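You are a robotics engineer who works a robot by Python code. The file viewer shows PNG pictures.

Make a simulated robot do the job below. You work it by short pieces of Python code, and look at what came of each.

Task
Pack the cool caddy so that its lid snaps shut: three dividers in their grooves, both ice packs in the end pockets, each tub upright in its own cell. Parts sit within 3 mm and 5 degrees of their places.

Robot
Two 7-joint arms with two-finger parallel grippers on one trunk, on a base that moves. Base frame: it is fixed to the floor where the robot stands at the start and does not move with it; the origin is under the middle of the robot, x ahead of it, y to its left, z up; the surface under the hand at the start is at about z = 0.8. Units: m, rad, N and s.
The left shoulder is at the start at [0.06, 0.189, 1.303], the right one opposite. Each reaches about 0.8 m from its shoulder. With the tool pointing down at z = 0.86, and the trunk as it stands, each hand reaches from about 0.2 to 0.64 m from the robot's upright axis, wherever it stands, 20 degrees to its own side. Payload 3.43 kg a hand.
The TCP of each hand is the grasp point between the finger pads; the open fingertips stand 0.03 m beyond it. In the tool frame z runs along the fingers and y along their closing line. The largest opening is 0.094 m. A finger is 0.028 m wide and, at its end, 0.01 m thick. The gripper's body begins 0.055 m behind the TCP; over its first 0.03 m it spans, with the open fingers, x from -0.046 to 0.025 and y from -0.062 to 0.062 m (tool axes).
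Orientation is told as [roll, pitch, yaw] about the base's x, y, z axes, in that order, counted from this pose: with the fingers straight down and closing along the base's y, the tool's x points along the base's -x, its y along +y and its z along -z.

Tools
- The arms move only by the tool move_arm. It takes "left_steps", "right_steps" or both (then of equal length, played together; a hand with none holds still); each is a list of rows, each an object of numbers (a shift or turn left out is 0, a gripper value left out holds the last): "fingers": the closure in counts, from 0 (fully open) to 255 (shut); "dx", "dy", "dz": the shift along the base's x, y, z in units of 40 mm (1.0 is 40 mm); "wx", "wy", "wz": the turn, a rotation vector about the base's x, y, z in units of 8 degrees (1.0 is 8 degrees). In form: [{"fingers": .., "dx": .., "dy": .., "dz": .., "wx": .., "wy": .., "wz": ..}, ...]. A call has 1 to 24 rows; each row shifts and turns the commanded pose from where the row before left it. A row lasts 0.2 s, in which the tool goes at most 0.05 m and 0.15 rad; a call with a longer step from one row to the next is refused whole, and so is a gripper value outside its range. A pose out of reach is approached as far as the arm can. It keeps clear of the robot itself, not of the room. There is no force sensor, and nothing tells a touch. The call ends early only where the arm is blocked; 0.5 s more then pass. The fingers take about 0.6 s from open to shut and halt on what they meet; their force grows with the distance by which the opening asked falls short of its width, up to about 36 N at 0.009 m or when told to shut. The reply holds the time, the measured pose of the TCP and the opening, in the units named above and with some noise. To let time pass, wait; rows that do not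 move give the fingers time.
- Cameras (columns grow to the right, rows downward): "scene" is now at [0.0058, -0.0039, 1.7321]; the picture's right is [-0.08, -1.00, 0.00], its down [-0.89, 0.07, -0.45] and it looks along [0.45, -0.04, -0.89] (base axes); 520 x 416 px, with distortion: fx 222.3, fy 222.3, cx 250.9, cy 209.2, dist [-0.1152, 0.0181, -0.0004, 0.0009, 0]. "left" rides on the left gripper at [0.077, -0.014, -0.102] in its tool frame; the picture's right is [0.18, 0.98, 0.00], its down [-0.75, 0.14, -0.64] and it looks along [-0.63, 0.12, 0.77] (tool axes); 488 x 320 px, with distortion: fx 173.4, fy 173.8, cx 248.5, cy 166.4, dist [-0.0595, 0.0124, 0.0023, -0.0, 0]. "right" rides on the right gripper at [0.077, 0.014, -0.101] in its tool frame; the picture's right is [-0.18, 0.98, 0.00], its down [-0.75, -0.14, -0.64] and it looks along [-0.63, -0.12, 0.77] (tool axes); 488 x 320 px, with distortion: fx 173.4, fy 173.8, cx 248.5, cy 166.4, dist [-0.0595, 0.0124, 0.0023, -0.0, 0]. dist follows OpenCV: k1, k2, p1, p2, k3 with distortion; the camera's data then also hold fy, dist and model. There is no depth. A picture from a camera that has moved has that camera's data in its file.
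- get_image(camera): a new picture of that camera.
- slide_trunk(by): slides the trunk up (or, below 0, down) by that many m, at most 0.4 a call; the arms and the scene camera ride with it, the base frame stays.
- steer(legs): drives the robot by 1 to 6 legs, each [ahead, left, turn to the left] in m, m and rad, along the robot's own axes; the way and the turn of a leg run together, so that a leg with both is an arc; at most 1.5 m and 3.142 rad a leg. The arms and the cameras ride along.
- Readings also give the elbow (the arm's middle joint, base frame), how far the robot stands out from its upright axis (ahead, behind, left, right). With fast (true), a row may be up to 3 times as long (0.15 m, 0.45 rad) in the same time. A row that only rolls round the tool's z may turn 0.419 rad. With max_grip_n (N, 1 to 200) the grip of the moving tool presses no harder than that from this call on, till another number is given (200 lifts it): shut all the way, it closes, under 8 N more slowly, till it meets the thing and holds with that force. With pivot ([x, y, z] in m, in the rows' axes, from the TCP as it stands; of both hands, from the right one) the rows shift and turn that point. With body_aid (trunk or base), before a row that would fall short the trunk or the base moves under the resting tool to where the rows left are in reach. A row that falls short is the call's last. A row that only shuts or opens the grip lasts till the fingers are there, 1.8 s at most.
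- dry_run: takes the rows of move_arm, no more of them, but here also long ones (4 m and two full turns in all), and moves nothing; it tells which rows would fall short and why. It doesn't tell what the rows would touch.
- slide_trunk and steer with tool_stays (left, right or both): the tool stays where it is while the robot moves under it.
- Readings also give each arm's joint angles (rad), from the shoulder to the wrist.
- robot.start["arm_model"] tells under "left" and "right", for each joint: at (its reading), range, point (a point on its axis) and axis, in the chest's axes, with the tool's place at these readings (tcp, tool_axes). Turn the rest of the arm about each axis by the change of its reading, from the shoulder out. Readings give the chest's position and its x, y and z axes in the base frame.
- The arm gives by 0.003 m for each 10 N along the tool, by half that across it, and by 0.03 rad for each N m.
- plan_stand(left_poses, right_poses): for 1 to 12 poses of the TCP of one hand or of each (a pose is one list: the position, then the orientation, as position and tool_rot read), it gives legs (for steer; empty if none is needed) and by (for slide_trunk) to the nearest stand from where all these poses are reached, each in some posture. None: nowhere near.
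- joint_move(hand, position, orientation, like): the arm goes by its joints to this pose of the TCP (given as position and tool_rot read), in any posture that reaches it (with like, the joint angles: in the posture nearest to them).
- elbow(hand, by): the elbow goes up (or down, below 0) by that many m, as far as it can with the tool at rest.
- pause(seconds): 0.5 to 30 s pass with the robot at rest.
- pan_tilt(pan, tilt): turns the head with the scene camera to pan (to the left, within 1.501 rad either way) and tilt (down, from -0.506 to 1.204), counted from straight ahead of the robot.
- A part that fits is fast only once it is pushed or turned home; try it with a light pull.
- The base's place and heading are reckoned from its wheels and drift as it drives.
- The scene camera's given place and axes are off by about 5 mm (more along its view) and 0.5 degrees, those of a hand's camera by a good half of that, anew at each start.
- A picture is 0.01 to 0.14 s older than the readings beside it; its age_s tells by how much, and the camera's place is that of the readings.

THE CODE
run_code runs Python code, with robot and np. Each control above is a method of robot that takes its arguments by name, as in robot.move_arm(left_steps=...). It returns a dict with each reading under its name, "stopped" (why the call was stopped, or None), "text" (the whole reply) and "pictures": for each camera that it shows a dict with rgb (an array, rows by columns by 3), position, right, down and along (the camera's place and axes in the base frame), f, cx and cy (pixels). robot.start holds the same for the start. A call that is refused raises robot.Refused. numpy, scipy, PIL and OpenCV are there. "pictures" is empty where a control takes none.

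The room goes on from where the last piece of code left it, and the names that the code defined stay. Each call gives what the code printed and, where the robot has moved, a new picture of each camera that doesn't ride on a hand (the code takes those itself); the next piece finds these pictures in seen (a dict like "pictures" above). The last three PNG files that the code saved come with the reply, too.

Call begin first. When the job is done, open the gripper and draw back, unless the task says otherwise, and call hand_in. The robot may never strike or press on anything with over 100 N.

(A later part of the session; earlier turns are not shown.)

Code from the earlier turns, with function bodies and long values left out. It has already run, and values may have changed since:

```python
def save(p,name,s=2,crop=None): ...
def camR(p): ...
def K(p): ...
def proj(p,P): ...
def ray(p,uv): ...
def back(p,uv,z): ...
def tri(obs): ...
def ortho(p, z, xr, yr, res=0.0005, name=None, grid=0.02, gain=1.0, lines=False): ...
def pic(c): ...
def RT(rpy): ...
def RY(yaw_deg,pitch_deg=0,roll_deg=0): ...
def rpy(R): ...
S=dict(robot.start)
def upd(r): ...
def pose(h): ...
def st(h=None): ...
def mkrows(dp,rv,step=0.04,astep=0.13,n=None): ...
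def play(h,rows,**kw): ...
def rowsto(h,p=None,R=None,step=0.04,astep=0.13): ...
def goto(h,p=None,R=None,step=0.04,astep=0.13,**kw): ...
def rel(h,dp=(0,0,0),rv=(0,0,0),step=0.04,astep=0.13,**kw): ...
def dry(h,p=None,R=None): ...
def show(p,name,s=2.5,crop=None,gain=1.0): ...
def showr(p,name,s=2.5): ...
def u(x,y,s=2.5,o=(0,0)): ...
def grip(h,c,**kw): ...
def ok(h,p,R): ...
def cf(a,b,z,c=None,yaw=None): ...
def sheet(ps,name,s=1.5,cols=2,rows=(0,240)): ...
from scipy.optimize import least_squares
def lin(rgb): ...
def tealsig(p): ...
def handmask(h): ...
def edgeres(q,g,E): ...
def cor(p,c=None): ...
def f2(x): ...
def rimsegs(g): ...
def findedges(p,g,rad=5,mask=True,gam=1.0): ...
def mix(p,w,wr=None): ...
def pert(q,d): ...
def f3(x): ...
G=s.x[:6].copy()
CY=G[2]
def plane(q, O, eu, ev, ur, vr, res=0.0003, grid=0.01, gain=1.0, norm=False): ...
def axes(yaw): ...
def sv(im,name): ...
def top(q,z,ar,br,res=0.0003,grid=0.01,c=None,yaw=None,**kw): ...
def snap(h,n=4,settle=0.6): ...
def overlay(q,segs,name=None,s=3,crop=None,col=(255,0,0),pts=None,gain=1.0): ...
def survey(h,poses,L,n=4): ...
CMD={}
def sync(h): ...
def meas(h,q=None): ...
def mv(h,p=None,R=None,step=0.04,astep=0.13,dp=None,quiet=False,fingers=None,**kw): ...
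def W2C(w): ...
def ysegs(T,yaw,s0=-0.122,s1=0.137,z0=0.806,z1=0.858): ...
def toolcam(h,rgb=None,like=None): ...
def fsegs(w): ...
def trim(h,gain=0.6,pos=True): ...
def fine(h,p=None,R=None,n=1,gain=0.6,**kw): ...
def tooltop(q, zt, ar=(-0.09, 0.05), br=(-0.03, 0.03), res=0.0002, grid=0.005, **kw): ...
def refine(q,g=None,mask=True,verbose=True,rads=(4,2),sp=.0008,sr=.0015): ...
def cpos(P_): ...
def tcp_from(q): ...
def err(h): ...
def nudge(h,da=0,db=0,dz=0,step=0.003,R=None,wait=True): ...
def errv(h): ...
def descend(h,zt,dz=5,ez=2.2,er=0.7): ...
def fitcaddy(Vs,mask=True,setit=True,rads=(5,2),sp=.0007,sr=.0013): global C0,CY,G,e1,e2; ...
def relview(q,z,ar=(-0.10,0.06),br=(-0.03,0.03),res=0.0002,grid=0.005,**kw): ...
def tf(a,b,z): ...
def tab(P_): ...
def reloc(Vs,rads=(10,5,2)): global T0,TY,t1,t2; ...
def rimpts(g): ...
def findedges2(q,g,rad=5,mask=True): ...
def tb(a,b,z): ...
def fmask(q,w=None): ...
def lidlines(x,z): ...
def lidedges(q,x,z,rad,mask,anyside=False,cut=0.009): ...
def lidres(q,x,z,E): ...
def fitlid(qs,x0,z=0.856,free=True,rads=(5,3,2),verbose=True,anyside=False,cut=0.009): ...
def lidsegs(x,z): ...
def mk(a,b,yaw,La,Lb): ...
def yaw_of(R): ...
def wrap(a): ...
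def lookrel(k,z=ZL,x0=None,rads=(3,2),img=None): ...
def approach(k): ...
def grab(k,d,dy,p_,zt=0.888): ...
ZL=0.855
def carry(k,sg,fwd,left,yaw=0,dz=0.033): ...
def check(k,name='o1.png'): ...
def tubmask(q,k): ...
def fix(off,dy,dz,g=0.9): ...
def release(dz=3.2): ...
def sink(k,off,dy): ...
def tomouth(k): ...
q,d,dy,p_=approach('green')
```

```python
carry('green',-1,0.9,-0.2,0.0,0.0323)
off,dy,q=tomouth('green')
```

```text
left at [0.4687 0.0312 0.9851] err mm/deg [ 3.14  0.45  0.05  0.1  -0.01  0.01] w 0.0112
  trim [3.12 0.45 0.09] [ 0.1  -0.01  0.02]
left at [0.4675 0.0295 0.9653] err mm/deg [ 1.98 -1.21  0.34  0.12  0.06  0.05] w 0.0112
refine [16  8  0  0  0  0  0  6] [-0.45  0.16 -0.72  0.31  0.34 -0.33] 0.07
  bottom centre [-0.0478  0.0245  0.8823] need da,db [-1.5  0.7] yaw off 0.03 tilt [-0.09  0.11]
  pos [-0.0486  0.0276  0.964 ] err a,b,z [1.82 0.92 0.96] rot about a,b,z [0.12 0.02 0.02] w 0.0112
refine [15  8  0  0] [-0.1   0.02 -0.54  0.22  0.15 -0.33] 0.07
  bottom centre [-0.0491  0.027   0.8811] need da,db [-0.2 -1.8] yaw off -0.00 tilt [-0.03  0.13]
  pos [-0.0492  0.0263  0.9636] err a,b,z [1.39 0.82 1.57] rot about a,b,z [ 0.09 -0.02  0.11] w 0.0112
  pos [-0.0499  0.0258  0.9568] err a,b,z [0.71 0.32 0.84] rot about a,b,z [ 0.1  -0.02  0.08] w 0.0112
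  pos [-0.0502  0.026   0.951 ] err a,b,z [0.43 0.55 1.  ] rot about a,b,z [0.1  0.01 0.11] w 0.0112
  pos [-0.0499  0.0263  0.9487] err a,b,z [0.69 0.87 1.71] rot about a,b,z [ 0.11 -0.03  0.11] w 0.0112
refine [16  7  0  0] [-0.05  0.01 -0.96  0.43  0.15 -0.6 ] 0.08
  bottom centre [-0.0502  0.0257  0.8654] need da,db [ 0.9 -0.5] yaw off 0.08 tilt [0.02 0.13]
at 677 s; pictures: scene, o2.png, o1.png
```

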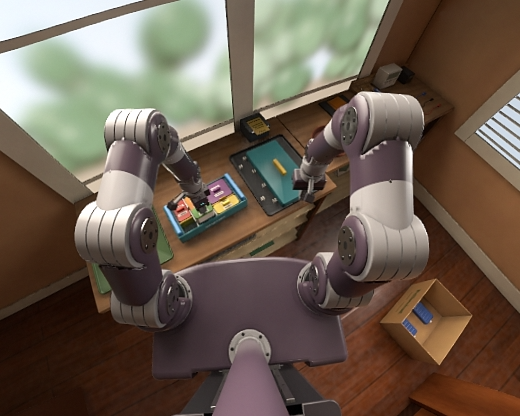

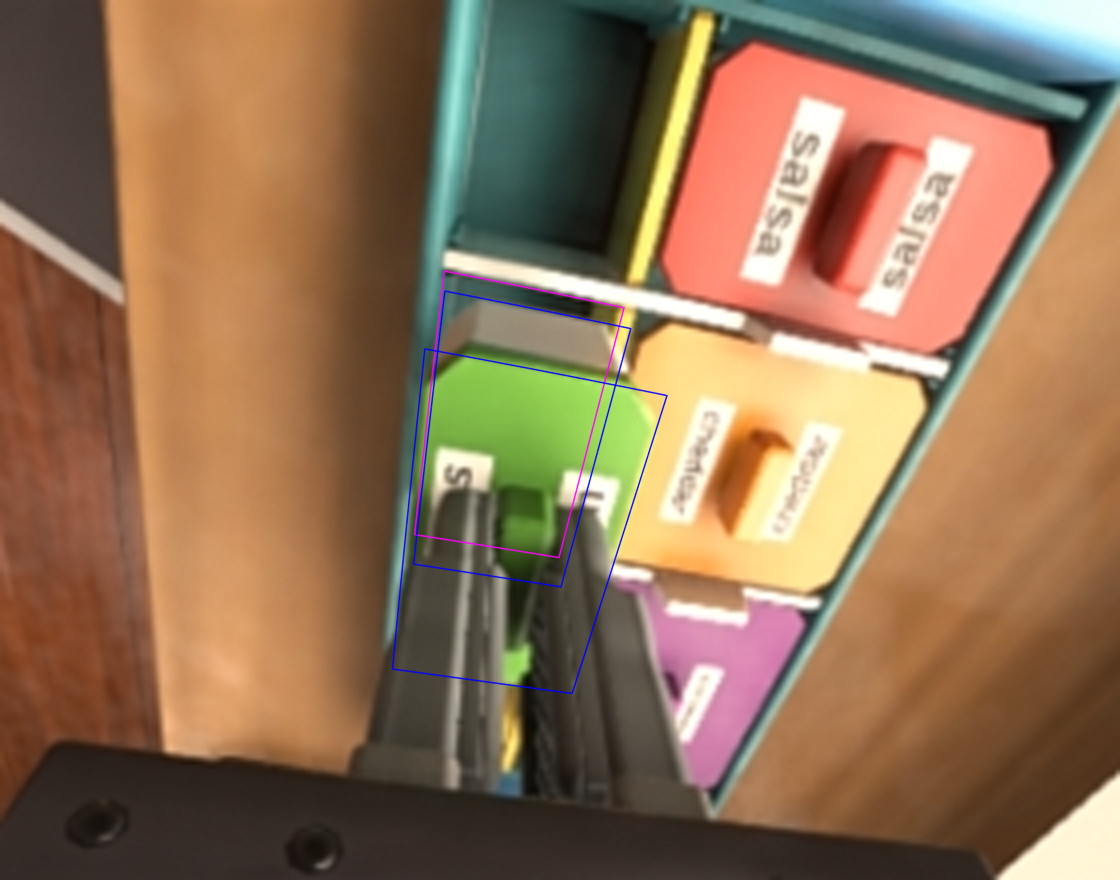

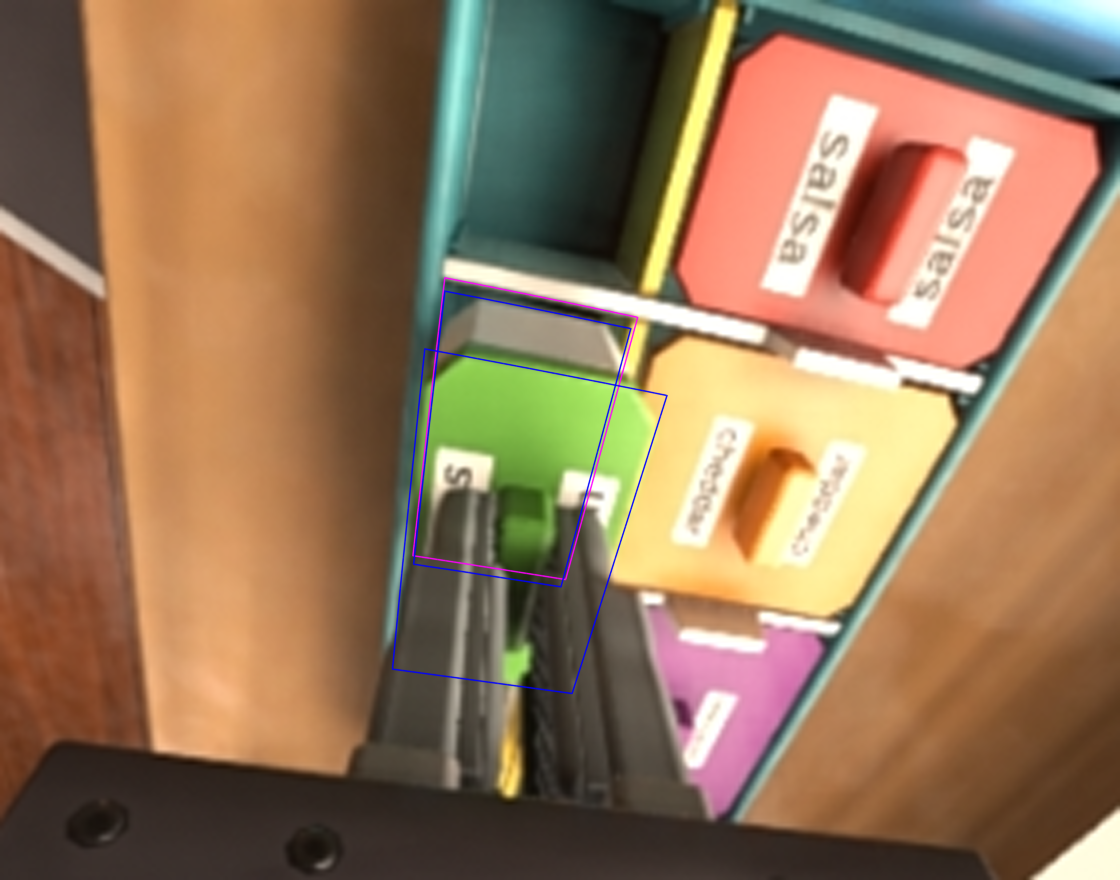

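```python
def sink(k,off,dy):
    fix(off,dy,-1)
    if not descend('left',0.930,4,ez=3.5): return False
    if not descend('left',0.895,8,ez=3.5): return False
    descend('left',0.878,2,ez=3.6,er=1.0); return True
r=sink('green',off*0.7,dy); print(r)
off,dy,q=check('green')
```

```text
pos [-0.0505  0.0266  0.947 ] err a,b,z [-0.48  1.45  0.96] rot about a,b,z [ 0.07 -0.03  0.08] w 0.0112
  pos [-0.0492  0.0259  0.9434] err a,b,z [0.79 0.79 1.44] rot about a,b,z [ 0.08 -0.01 -0.01] w 0.0112
  pos [-0.0496  0.0261  0.9392] err a,b,z [0.47 0.9  1.23] rot about a,b,z [ 0.09 -0.04 -0.  ] w 0.0112
  pos [-0.0498  0.0261  0.9358] err a,b,z [0.2  0.9  1.79] rot about a,b,z [ 0.07 -0.   -0.01] w 0.0112
  pos [-0.0487  0.0253  0.9315] err a,b,z [1.36 0.14 1.51] rot about a,b,z [ 0.09 -0.01  0.01] w 0.0112
  pos [-0.0497  0.0268  0.9233] err a,b,z [0.3  1.69 1.29] rot about a,b,z [ 0.1  -0.01  0.01] w 0.0112
  pos [-0.0509  0.0259  0.916 ] err a,b,z [-0.84  0.75  2.01] rot about a,b,z [ 0.11 -0.04 -0.  ] w 0.0112
  pos [-0.049   0.0263  0.9072] err a,b,z [1.07 1.13 1.15] rot about a,b,z [ 0.07 -0.04  0.01] w 0.0112
  pos [-0.0499  0.0263  0.8995] err a,b,z [0.14 1.11 1.52] rot about a,b,z [ 0.09 -0.02  0.01] w 0.0112
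  pos [-0.0494  0.0262  0.8976] err a,b,z [0.61 1.01 2.65] rot about a,b,z [ 0.07 -0.02  0.04] w 0.0112
  pos [-0.0493  0.0255  0.8951] err a,b,z [0.71 0.31 2.09] rot about a,b,z [0.11 0.02 0.05] w 0.0112
  pos [-0.0494  0.026   0.8934] err a,b,z [0.61 0.81 2.42] rot about a,b,z [ 0.06 -0.01  0.06] w 0.0112
  pos [-0.0502  0.0269  0.8896] err a,b,z [-0.16  1.7   0.61] rot about a,b,z [ 0.07 -0.03  0.03] w 0.0112
  pos [-0.0508  0.0261  0.889 ] err a,b,z [-0.75  0.91  2.03] rot about a,b,z [ 0.1  -0.01  0.03] w 0.0112
  pos [-0.0503  0.0263  0.8891] err a,b,z [-0.28  1.11  4.12] rot about a,b,z [ 0.02 -0.06  0.03] w 0.0112
contact
True
refine [14 12  0  0] [ 0.   -0.   -1.24  0.37  0.16 -0.13] 0.09
  bottom centre [-0.0505  0.0255  0.8055] need da,db [ 1.2 -0.3] yaw off 0.02 tilt [0.05 0.04]
at 696 s; pictures: scene, o1.png
```

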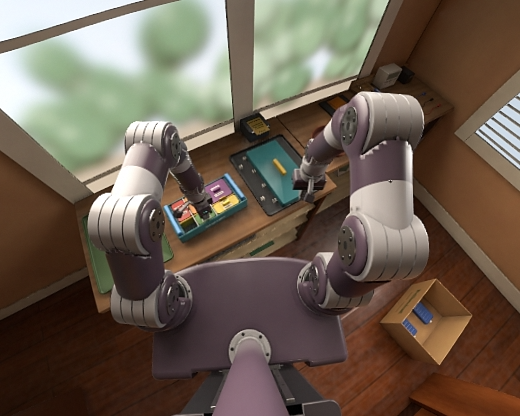

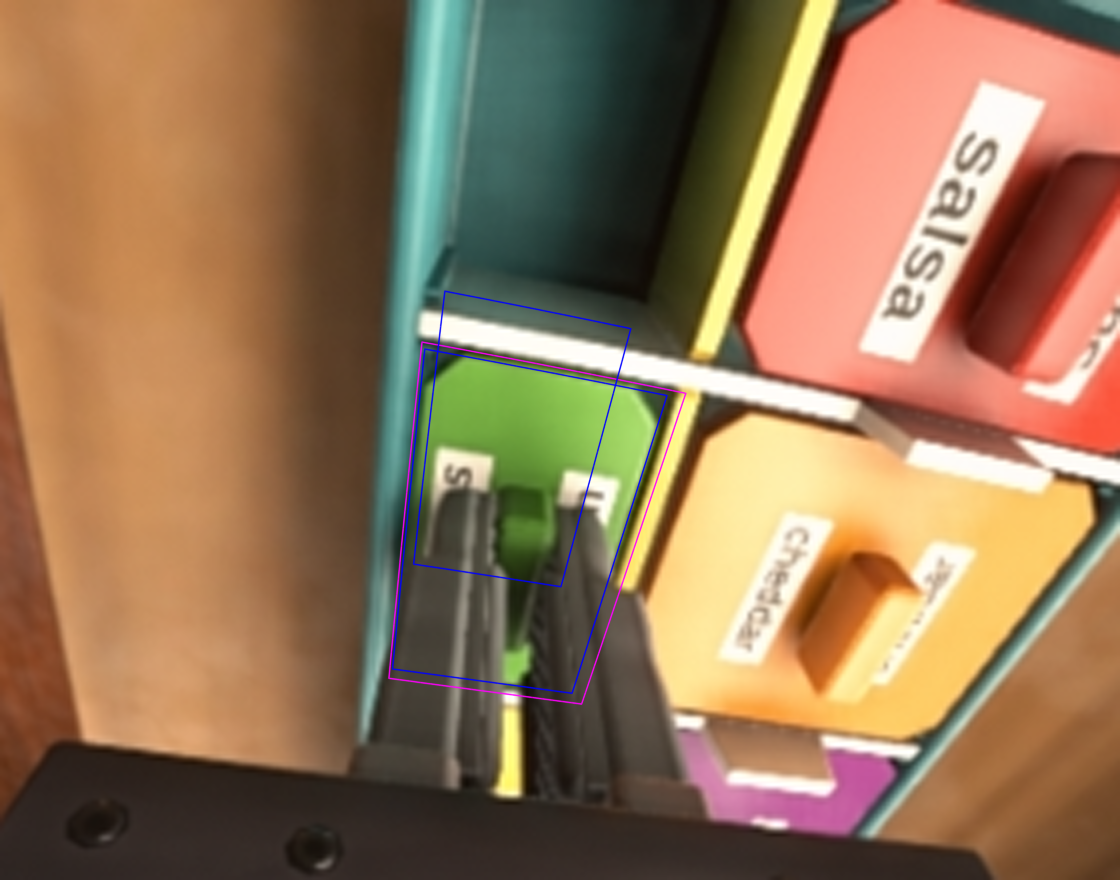

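```python
release(2.6)
q,d,dy,p_=approach('white')
sv(relview(q,ZL,(-0.065,0.065),(-0.04,0.04)),'o2.png')
```

```text
pos [-0.0502  0.0264  0.8891] err a,b,z [-0.18  1.27  1.52] rot about a,b,z [ 0.02 -0.06  0.05] w 0.0112
left at [0.6742 0.3495 0.9808] err mm/deg [ 1.94 -0.17  0.77  0.24 -0.1  -0.13] w 0.0262
left at [0.6759 0.3488 0.9271] err mm/deg [ 3.58 -0.87  2.09  0.13 -0.06 -0.19] w 0.0262
lid [0.6714 0.3497 3.4317 0.0562 0.0465] [[7, 0, 8, 8]] 0.12
  lid rel tool: fwd -4.24 left 1.10 yaw 0.12  tcp z 0.9272
left at [0.6709 0.3504 0.8979] err mm/deg [ 2.88 -0.15  2.19  0.09 -0.13 -0.35] w 0.0262
lid [0.6723 0.35   4.3617 0.0562 0.0465] [[7, 0, 2, 2]] 0.15
  lid rel tool: fwd 1.34 left -0.46 yaw 1.09  tcp z 0.8981
at 707 s; pictures: scene, o1.png, o2.png
```

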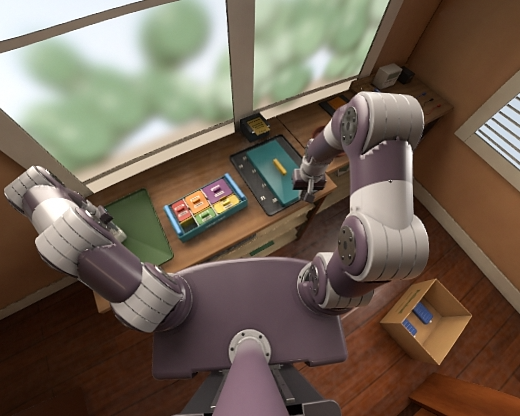

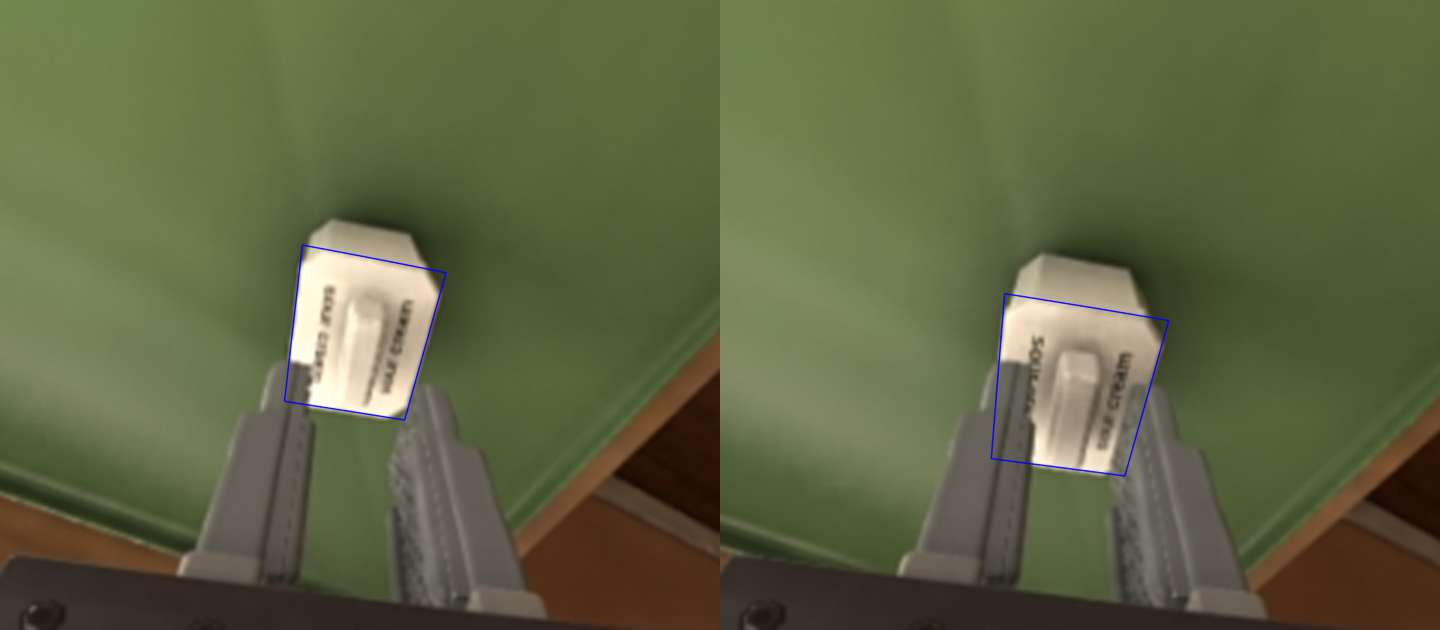

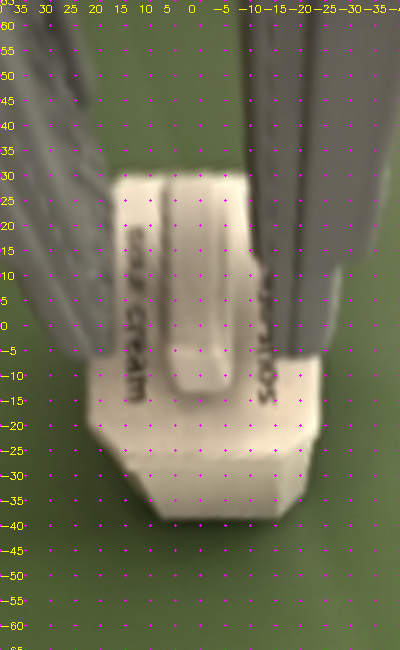

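```python
grab('white',d,0.3,p_)
```

```text
left at [0.6713 0.351  0.8882] err mm/deg [ 2.2   0.69  1.98  0.13 -0.15 -0.48] w 0.0262
width 0.0115
lid [0.6723 0.3494 4.9121 0.0562 0.0465] [[0, 0, 3, 4]] 0.07
  lid rel tool: fwd 0.36 left -0.08 yaw 1.26  tcp z 0.8888
left at [0.6699 0.3503 0.9016] err mm/deg [ 0.78  0.07  0.34  0.06  0.13 -0.09] w 0.0115
left at [0.6712 0.3504 0.9844] err mm/deg [ 2.11  0.13  3.1   0.03  0.08 -0.12] w 0.0115
at 712 s; pictures: scene, o1.png
```

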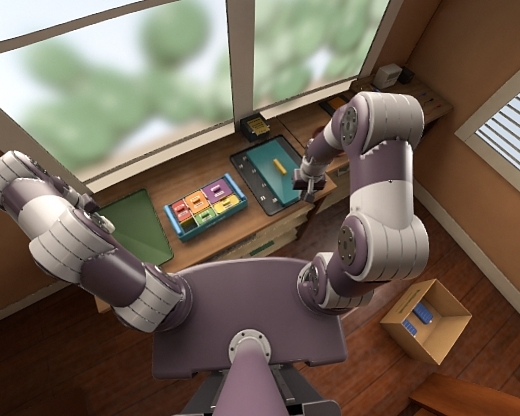

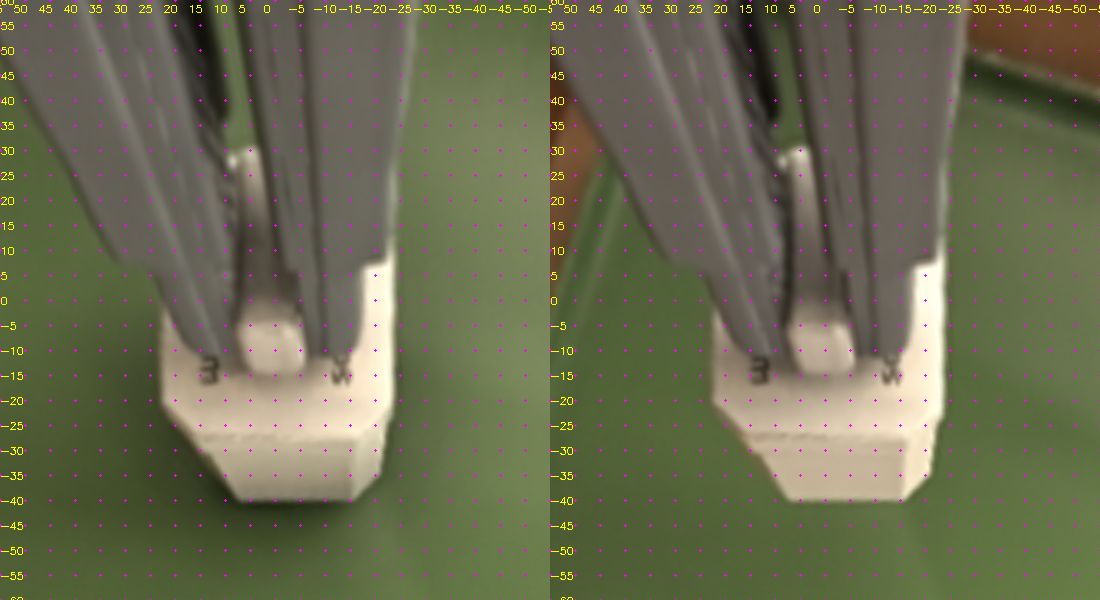

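```python
carry('white',1,0.5,-0.4,0.0,0.0328)
off,dy,q=tomouth('white')
```

```text
left at [0.4811 0.1021 0.989 ] err mm/deg [ 1.85 -0.58  4.01  0.37  0.15 -0.34] w 0.0115
  trim [ 1.92 -0.44  4.  ] [ 0.37  0.15 -0.35]
left at [0.4803 0.1043 0.9684] err mm/deg [ 1.03  1.61  3.39  0.1  -0.17  0.12] w 0.0115
refine [15  9  0  0  0  0  6] [ 0.72 -0.7  -0.71 -0.25 -0.26 -0.08] 0.07
  bottom centre [-0.0476  0.1014  0.8846] need da,db [-1.7 -1.5] yaw off 0.11 tilt [0.16 0.12]
  pos [-0.0498  0.0989  0.966 ] err a,b,z [1.43 0.83 2.96] rot about a,b,z [ 0.1  -0.18  0.16] w 0.0115
refine [15  9  0  0  0  0  6] [ 0.36  0.05 -0.58 -0.01 -0.08 -0.03] 0.06
  bottom centre [-0.0488  0.0997  0.8826] need da,db [-0.5  0.2] yaw off 0.15 tilt [0.18 0.11]
  pos [-0.0492  0.0994  0.958 ] err a,b,z [2.02 1.39 1.04] rot about a,b,z [ 0.1  -0.24  0.16] w 0.0115
  pos [-0.0496  0.0978  0.9531] err a,b,z [ 1.65 -0.21  2.08] rot about a,b,z [ 0.17 -0.16  0.16] w 0.0115
  pos [-0.0507  0.0997  0.9485] err a,b,z [0.58 1.6  1.54] rot about a,b,z [ 0.11 -0.16  0.18] w 0.0115
refine [15  9  0  0] [ 0.1  -0.02  0.46  0.03 -0.12 -0.2 ] 0.07
  bottom centre [-0.0499  0.1004  0.8662] need da,db [ 0.6 -0.5] yaw off 0.17 tilt [0.16 0.11]
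at 724 s; pictures: scene, o2.png, o1.png
```

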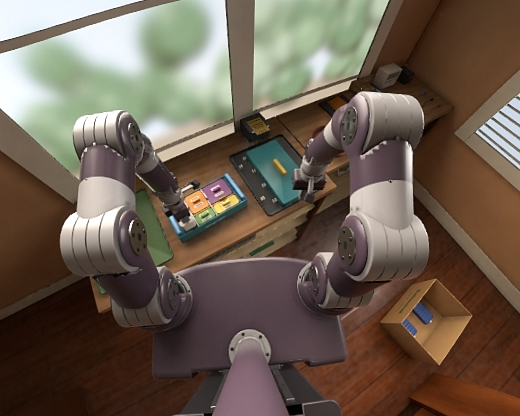

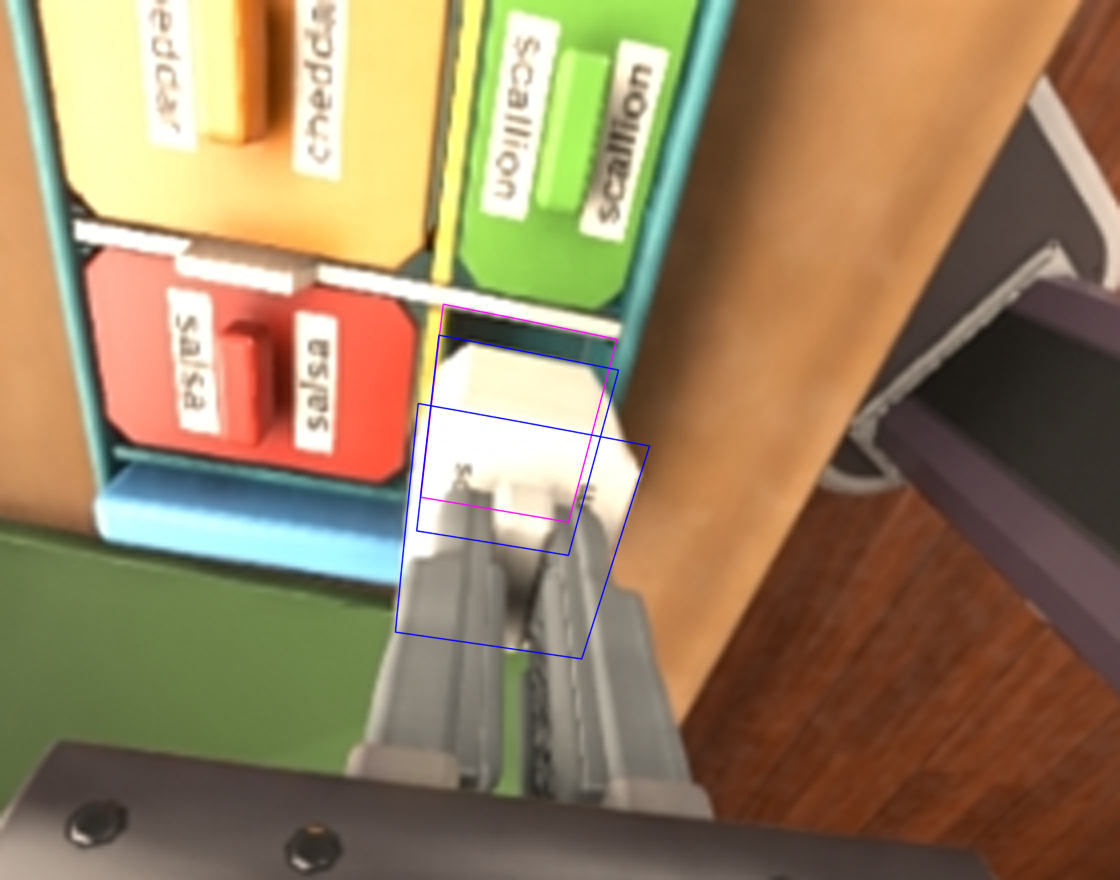

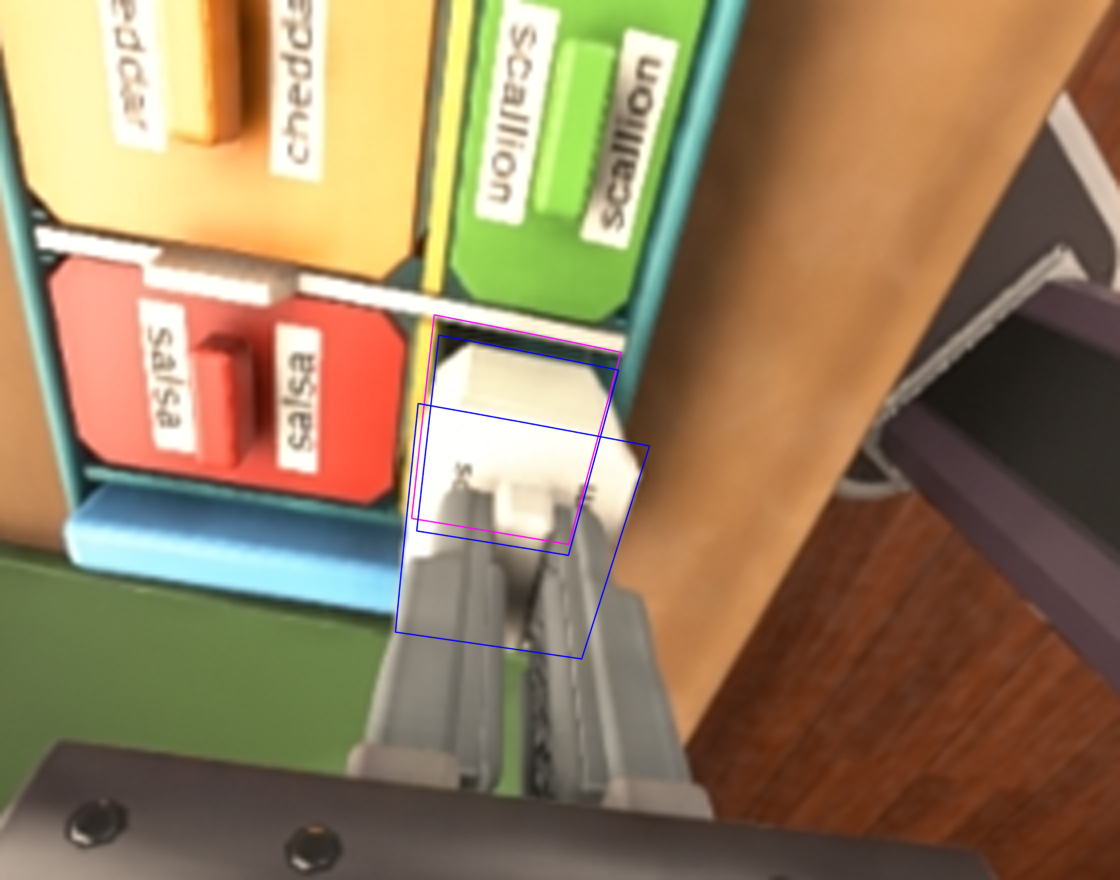

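```python
CMD['left'][0]=CMD['left'][0]+np.array([0,0,0.0018])
r=sink('white',off*0.7,dy); print(r)
off,dy,q=check('white')
```

```text
pos [-0.0491  0.0989  0.9479] err a,b,z [1.76 1.17 0.06] rot about a,b,z [ 0.1  -0.16  0.18] w 0.0115
  pos [-0.0496  0.0993  0.9434] err a,b,z [ 1.3   1.56 -0.39] rot about a,b,z [ 0.09 -0.12  0.15] w 0.0115
  pos [-0.0496  0.0995  0.9393] err a,b,z [ 1.23  1.72 -0.54] rot about a,b,z [ 0.09 -0.2   0.11] w 0.0115
  pos [-0.0493  0.0994  0.9358] err a,b,z [1.56 1.62 0.04] rot about a,b,z [ 0.15 -0.15  0.09] w 0.0115
  pos [-0.0493  0.0999  0.9319] err a,b,z [1.53 2.13 0.1 ] rot about a,b,z [ 0.12 -0.23  0.01] w 0.0115
  pos [-0.0494  0.099   0.9296] err a,b,z [ 1.46  1.31 -0.44] rot about a,b,z [ 0.07 -0.14  0.12] w 0.0115
  pos [-0.0506  0.0981  0.9215] err a,b,z [ 0.24  0.33 -0.51] rot about a,b,z [ 0.05 -0.15  0.13] w 0.0115
  pos [-0.051   0.0991  0.9133] err a,b,z [-0.17  1.33 -0.71] rot about a,b,z [ 0.06 -0.15  0.09] w 0.0115
  pos [-0.0499  0.0987  0.9058] err a,b,z [ 0.98  0.97 -0.17] rot about a,b,z [ 0.06 -0.18  0.09] w 0.0114
  pos [-0.0494  0.0977  0.8992] err a,b,z [ 1.44 -0.04  1.23] rot about a,b,z [ 0.04 -0.17  0.09] w 0.0114
  pos [-0.05    0.0995  0.8946] err a,b,z [ 0.84  1.75 -0.35] rot about a,b,z [ 0.05 -0.19  0.08] w 0.0114
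  pos [-0.0503  0.0989  0.8936] err a,b,z [0.53 1.15 0.55] rot about a,b,z [ 0.05 -0.12  0.06] w 0.0114
  pos [-0.0499  0.0982  0.8909] err a,b,z [ 0.96  0.48 -0.08] rot about a,b,z [ 0.04 -0.17  0.09] w 0.0114
  pos [-0.0497  0.0988  0.8895] err a,b,z [1.14 1.03 0.48] rot about a,b,z [-0.02 -0.18  0.06] w 0.0114
  pos [-0.0495  0.0991  0.8894] err a,b,z [1.39 1.37 2.38] rot about a,b,z [-0.01  0.11  0.11] w 0.0114
  pos [-0.0495  0.0991  0.8894] err a,b,z [1.33 1.35 4.41] rot about a,b,z [0.02 0.01 0.08] w 0.0114
contact
True
refine [15 10  0  0] [-0.24  0.05  0.87  0.17 -0.04 -0.32] 0.07
  bottom centre [-0.0494  0.0995  0.8075] need da,db [0.1 0.4] yaw off 0.06 tilt [-0.    0.03]
at 745 s; pictures: scene, o1.png
```

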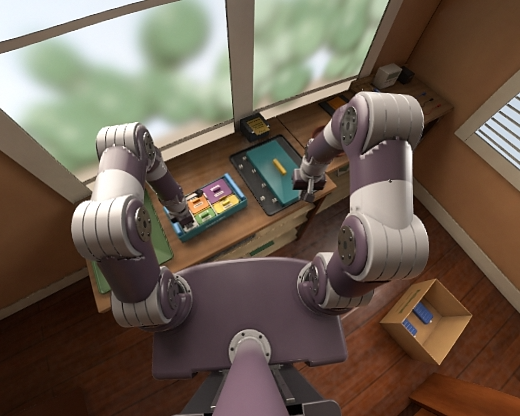

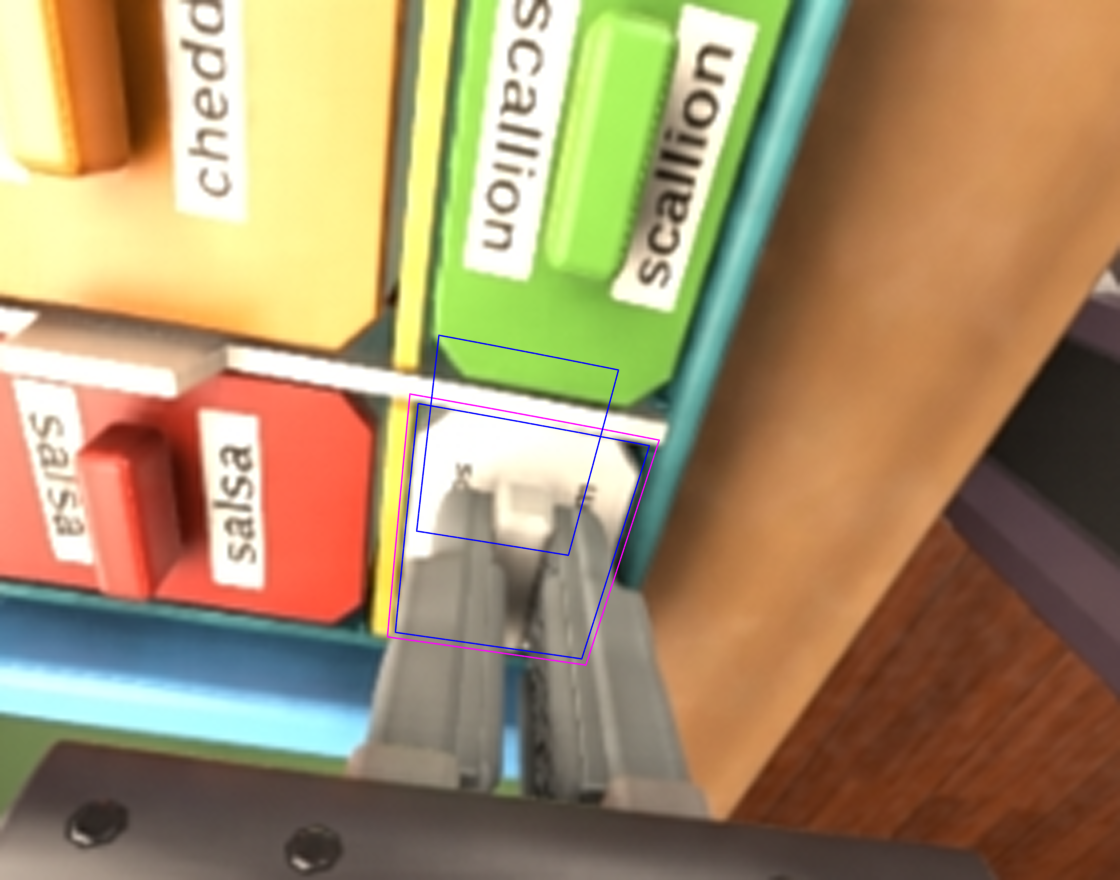

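```python
release(4.0)
grip('left',255)
VC=[]
mv('left',cf(0.03,0.0,0.98),RY(CY,14)); VC.append(snap('left'))
mv('left',cf(0.03,0.10,0.98),RY(CY,14)); VC.append(snap('left'))
mv('left',cf(0.03,-0.08,0.98),RY(CY,12)); VC.append(snap('left'))
QC=fitcaddy(VC,rads=(4,2))
sv(np.vstack([top(QC[i],0.857,(-0.085,0.085),(-0.165,0.165),res=0.0003,gain=1.0) for i in (0,2)]),'o1.png')
mv('left',cf(-0.10,0.10,0.98),RY(CY,0))
print(ok('left',cf(-0.12,0.10,0.91),RY(CY,-15)))
mv('left',cf(-0.125,0.10,0.91),RY(CY-20,-15)); q=snap('left'); show(q,'l.png')
```

```text
pos [-0.0495  0.0989  0.8895] err a,b,z [1.34 1.19 0.51] rot about a,b,z [ 0.09 -0.07  0.01] w 0.0114
left at [ 0.5402 -0.0093  0.9806] err mm/deg [ 2.18  1.06  0.65 -0.14  0.13 -0.09] w 0.0002
left at [0.5588 0.0909 0.98  ] err mm/deg [ 1.27  3.16 -0.03 -0.2   0.14  0.09] w 0.0002
left at [ 0.5244 -0.0884  0.9809] err mm/deg [1.98 0.34 0.87 0.04 0.13 0.08] w 0.0002
caddy [  0.393   -0.588  -11.2648] change [-115.63 -583.54   -0.02] [[21, 30, 0, 0], [23, 18, 0, 0], [11, 37, 0, 0]] 0.42
SHORT ['left hand out of reach, approached as far as the arm can: row 2 (row 2: joint 3, 6 at its end (1 is at the shoulder); short by 0.011 m and 0.0 rad)'] None
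left at [ 0.4924 -0.1466  0.9792] err mm/deg [178.02 323.8   -0.79   1.57   9.47   0.22] w 0.0002
(False, 'left hand would fall short: row 1, 2 (row 1: joint 6 at its end (1 is at the shoulder); short by 0.109 m and 0.122 rad; no clear posture reaches the last pose from here; it does with the base 0.0 m ahead and -0.3 to the left and the trunk moved by -0.15; with body_aid the robot looks for a place from which the rows are in reach)')
SHORT ['left hand out of reach, approached as far as the arm can: row 3 (row 3: joint 6 at its end (1 is at the shoulder); short by 0.014 m and 0.017 rad)'] None
left at [ 0.4366 -0.2301  0.9593] err mm/deg [146.71 235.38  49.27   6.07  16.98  14.28] w 0.0002
at 761 s; pictures: scene, o1.png, l.png
```

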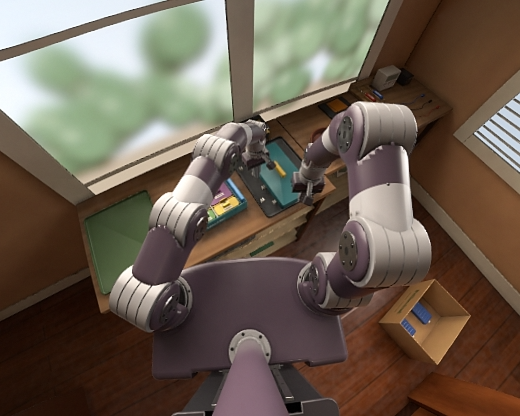

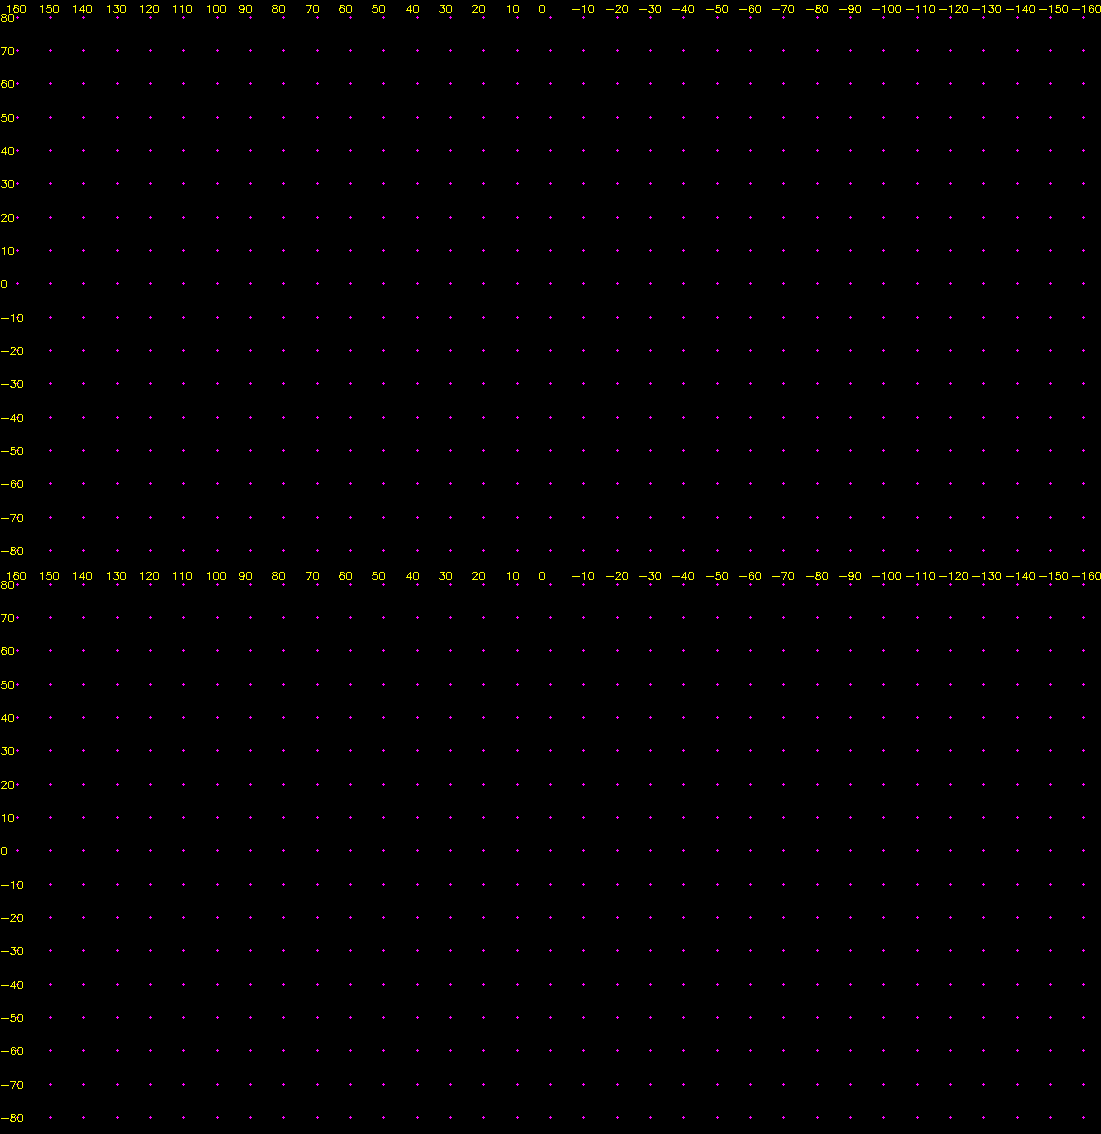

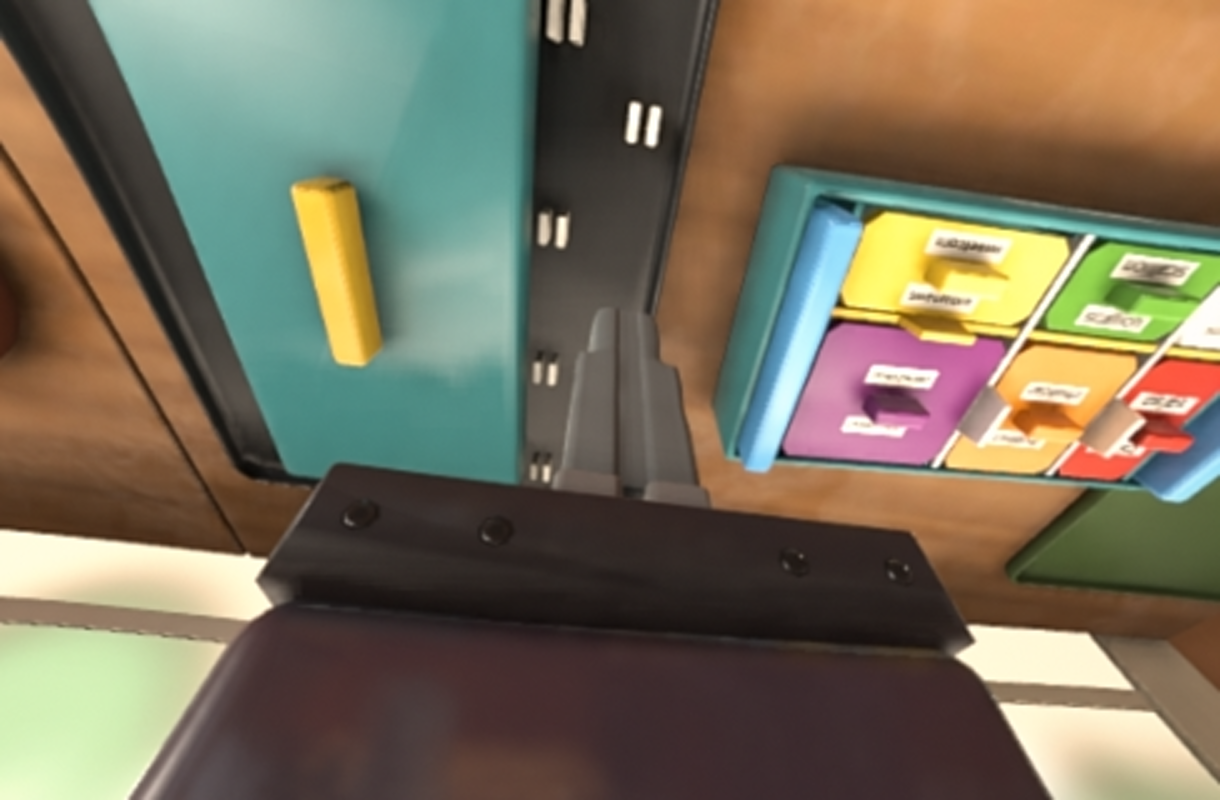

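```python
G[:3]=[0.5086,-0.0045,-11.2461]; C0=np.array([G[0],G[1],0]); CY=G[2]; e1,e2=axes(CY)
def fitcaddy(Vs,mask=True,setit=True,rads=(5,2),sp=.0007,sr=.0013):
    global G,C0,CY,e1,e2
    g=G.copy(); Qs=list(Vs); n=len(Vs); x=np.r_[g[:3],np.zeros(6*n)]
    for rad in rads:
        EEs=[findedges2(q,g,rad,mask) for q in Qs]
        def ff(x):
            gg=np.r_[x[:3],G[3:]]; Dd=x[3:].reshape(n,6)
            return np.concatenate([edgeres(pert(q,d),gg,E)/0.4 for q,d,E in zip(Vs,Dd,EEs)]+[(Dd/np.array([sp]*3+[sr]*3)).ravel(),(x[:3]-G[:3])/np.array([.005,.005,1])])
        s=least_squares(ff,x,x_scale=np.r_[.001,.001,.3,[.001]*(6*n)],loss='soft_l1'); x=s.x; g=np.r_[x[:3],G[3:]]
        Qs=[pert(q,d) for q,d in zip(Vs,x[3:].reshape(n,6))]
    print('caddy',np.round(g[:3],4),'change',np.round((g[:3]-G[:3])*[1000,1000,1],2),[np.bincount([e[0] for e in E],minlength=4).tolist() for E in EEs],np.std(s.fun).round(2))
    assert np.linalg.norm(g[:2]-G[:2])<0.02
    if setit: G=g; C0=np.array([g[0],g[1],0]); CY=g[2]; e1,e2=axes(CY)
    return Qs
QC=fitcaddy(VC,rads=(4,2),setit=False)
sv(np.vstack([top(QC[i],0.857,(-0.085,0.085),(-0.165,0.165),res=0.0003,gain=1.0) for i in (0,2)]),'o1.png')
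mv('left',cf(-0.03,-0.10,0.99),RY(CY,0))
mv('left',cf(-0.10,0.10,0.99),RY(CY,0))
o,t=ok('left',cf(-0.135,0.10,0.92),RY(CY-20,-15)); print(t)
if o: mv('left',cf(-0.135,0.10,0.92),RY(CY-20,-15),step=0.02); q=snap('left'); show(q,'l.png')
```

```text
caddy [  0.5092  -0.0046 -11.2649] change [ 0.56 -0.11 -0.02] [[21, 30, 0, 0], [23, 18, 0, 0], [11, 37, 0, 0]] 0.42
left at [ 0.4545 -0.095   0.9908] err mm/deg [-5.21  1.71  0.83  0.16  0.23 -0.06] w 0.0002
left at [0.4254 0.1116 0.9903] err mm/deg [-4.65 -1.47  0.29  0.12  0.26 -0.11] w 0.0002
every row is in reach
left at [0.3915 0.1185 0.9205] err mm/deg [-4.22 -1.43  0.47  0.32 -0.1  -0.05] w 0.0002
at 767 s; pictures: scene, o1.png, l.png
```

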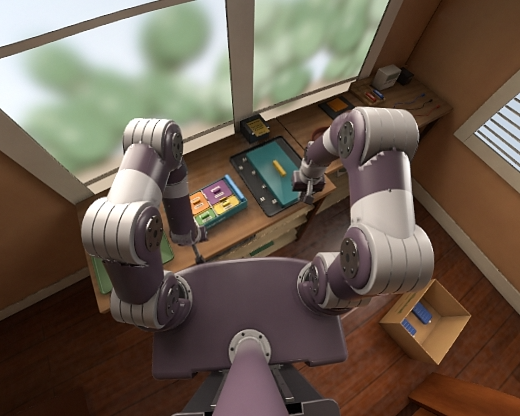

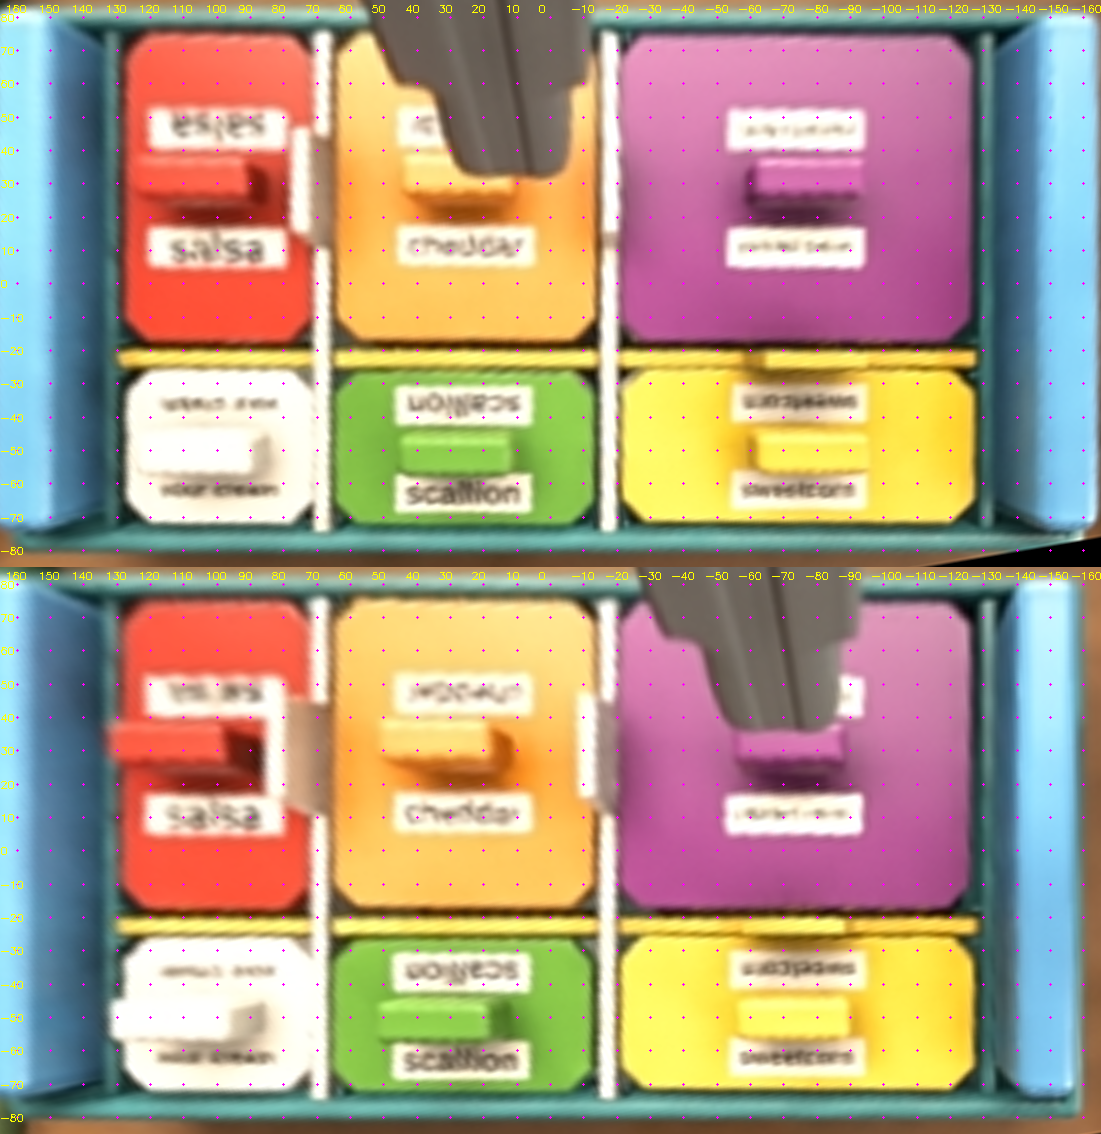

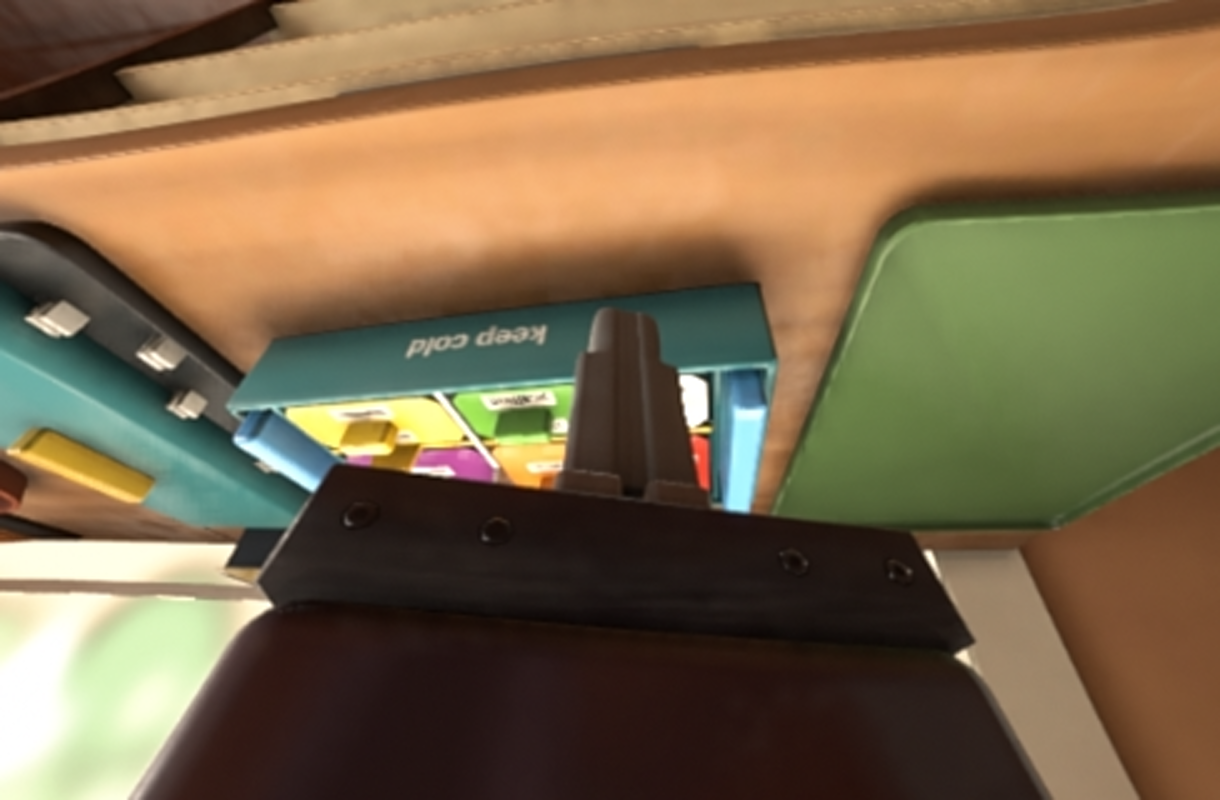

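```python
mv('left',cf(-0.135,0.10,1.0),RY(CY-20,0),step=0.02)
mv('left',cf(-0.05,0.12,1.02),RY(CY-25,0))
r=upd(robot.steer(legs=[[0,0,0.44],[0.008,-0.10,0]])); print(r['stopped']); st()
print(tab(S['robot x, y, heading'][:2]+[0]))
sync('left');sync('right')
```

```text
left at [0.3913 0.1195 1.0009] err mm/deg [-4.37 -0.38  0.85  0.03  0.06  0.07] w 0.0002
left at [0.4774 0.12   1.0195] err mm/deg [-5.54 -2.92 -0.52  0.27  0.2   0.47] w 0.0002
None
left [0.4453 0.1993 1.0203] [  0.23   0.46 -11.4 ] w 0.0002 q [0.098, 0.428, 0.325, 2.149, -0.005, 0.248, -0.04]
right [ 0.358  -0.2311  1.0291] [  0.     0.23 -19.82] w 0.0 q [0.096, -0.019, 1.063, 1.567, -0.005, 0.534, 0.0]
base [0.047, 0.078, -0.25] chest [0.0485, 0.075, 1.2425] t 772.3 stopped None
[0.026 0.087]
at 773 s; pictures: scene
```

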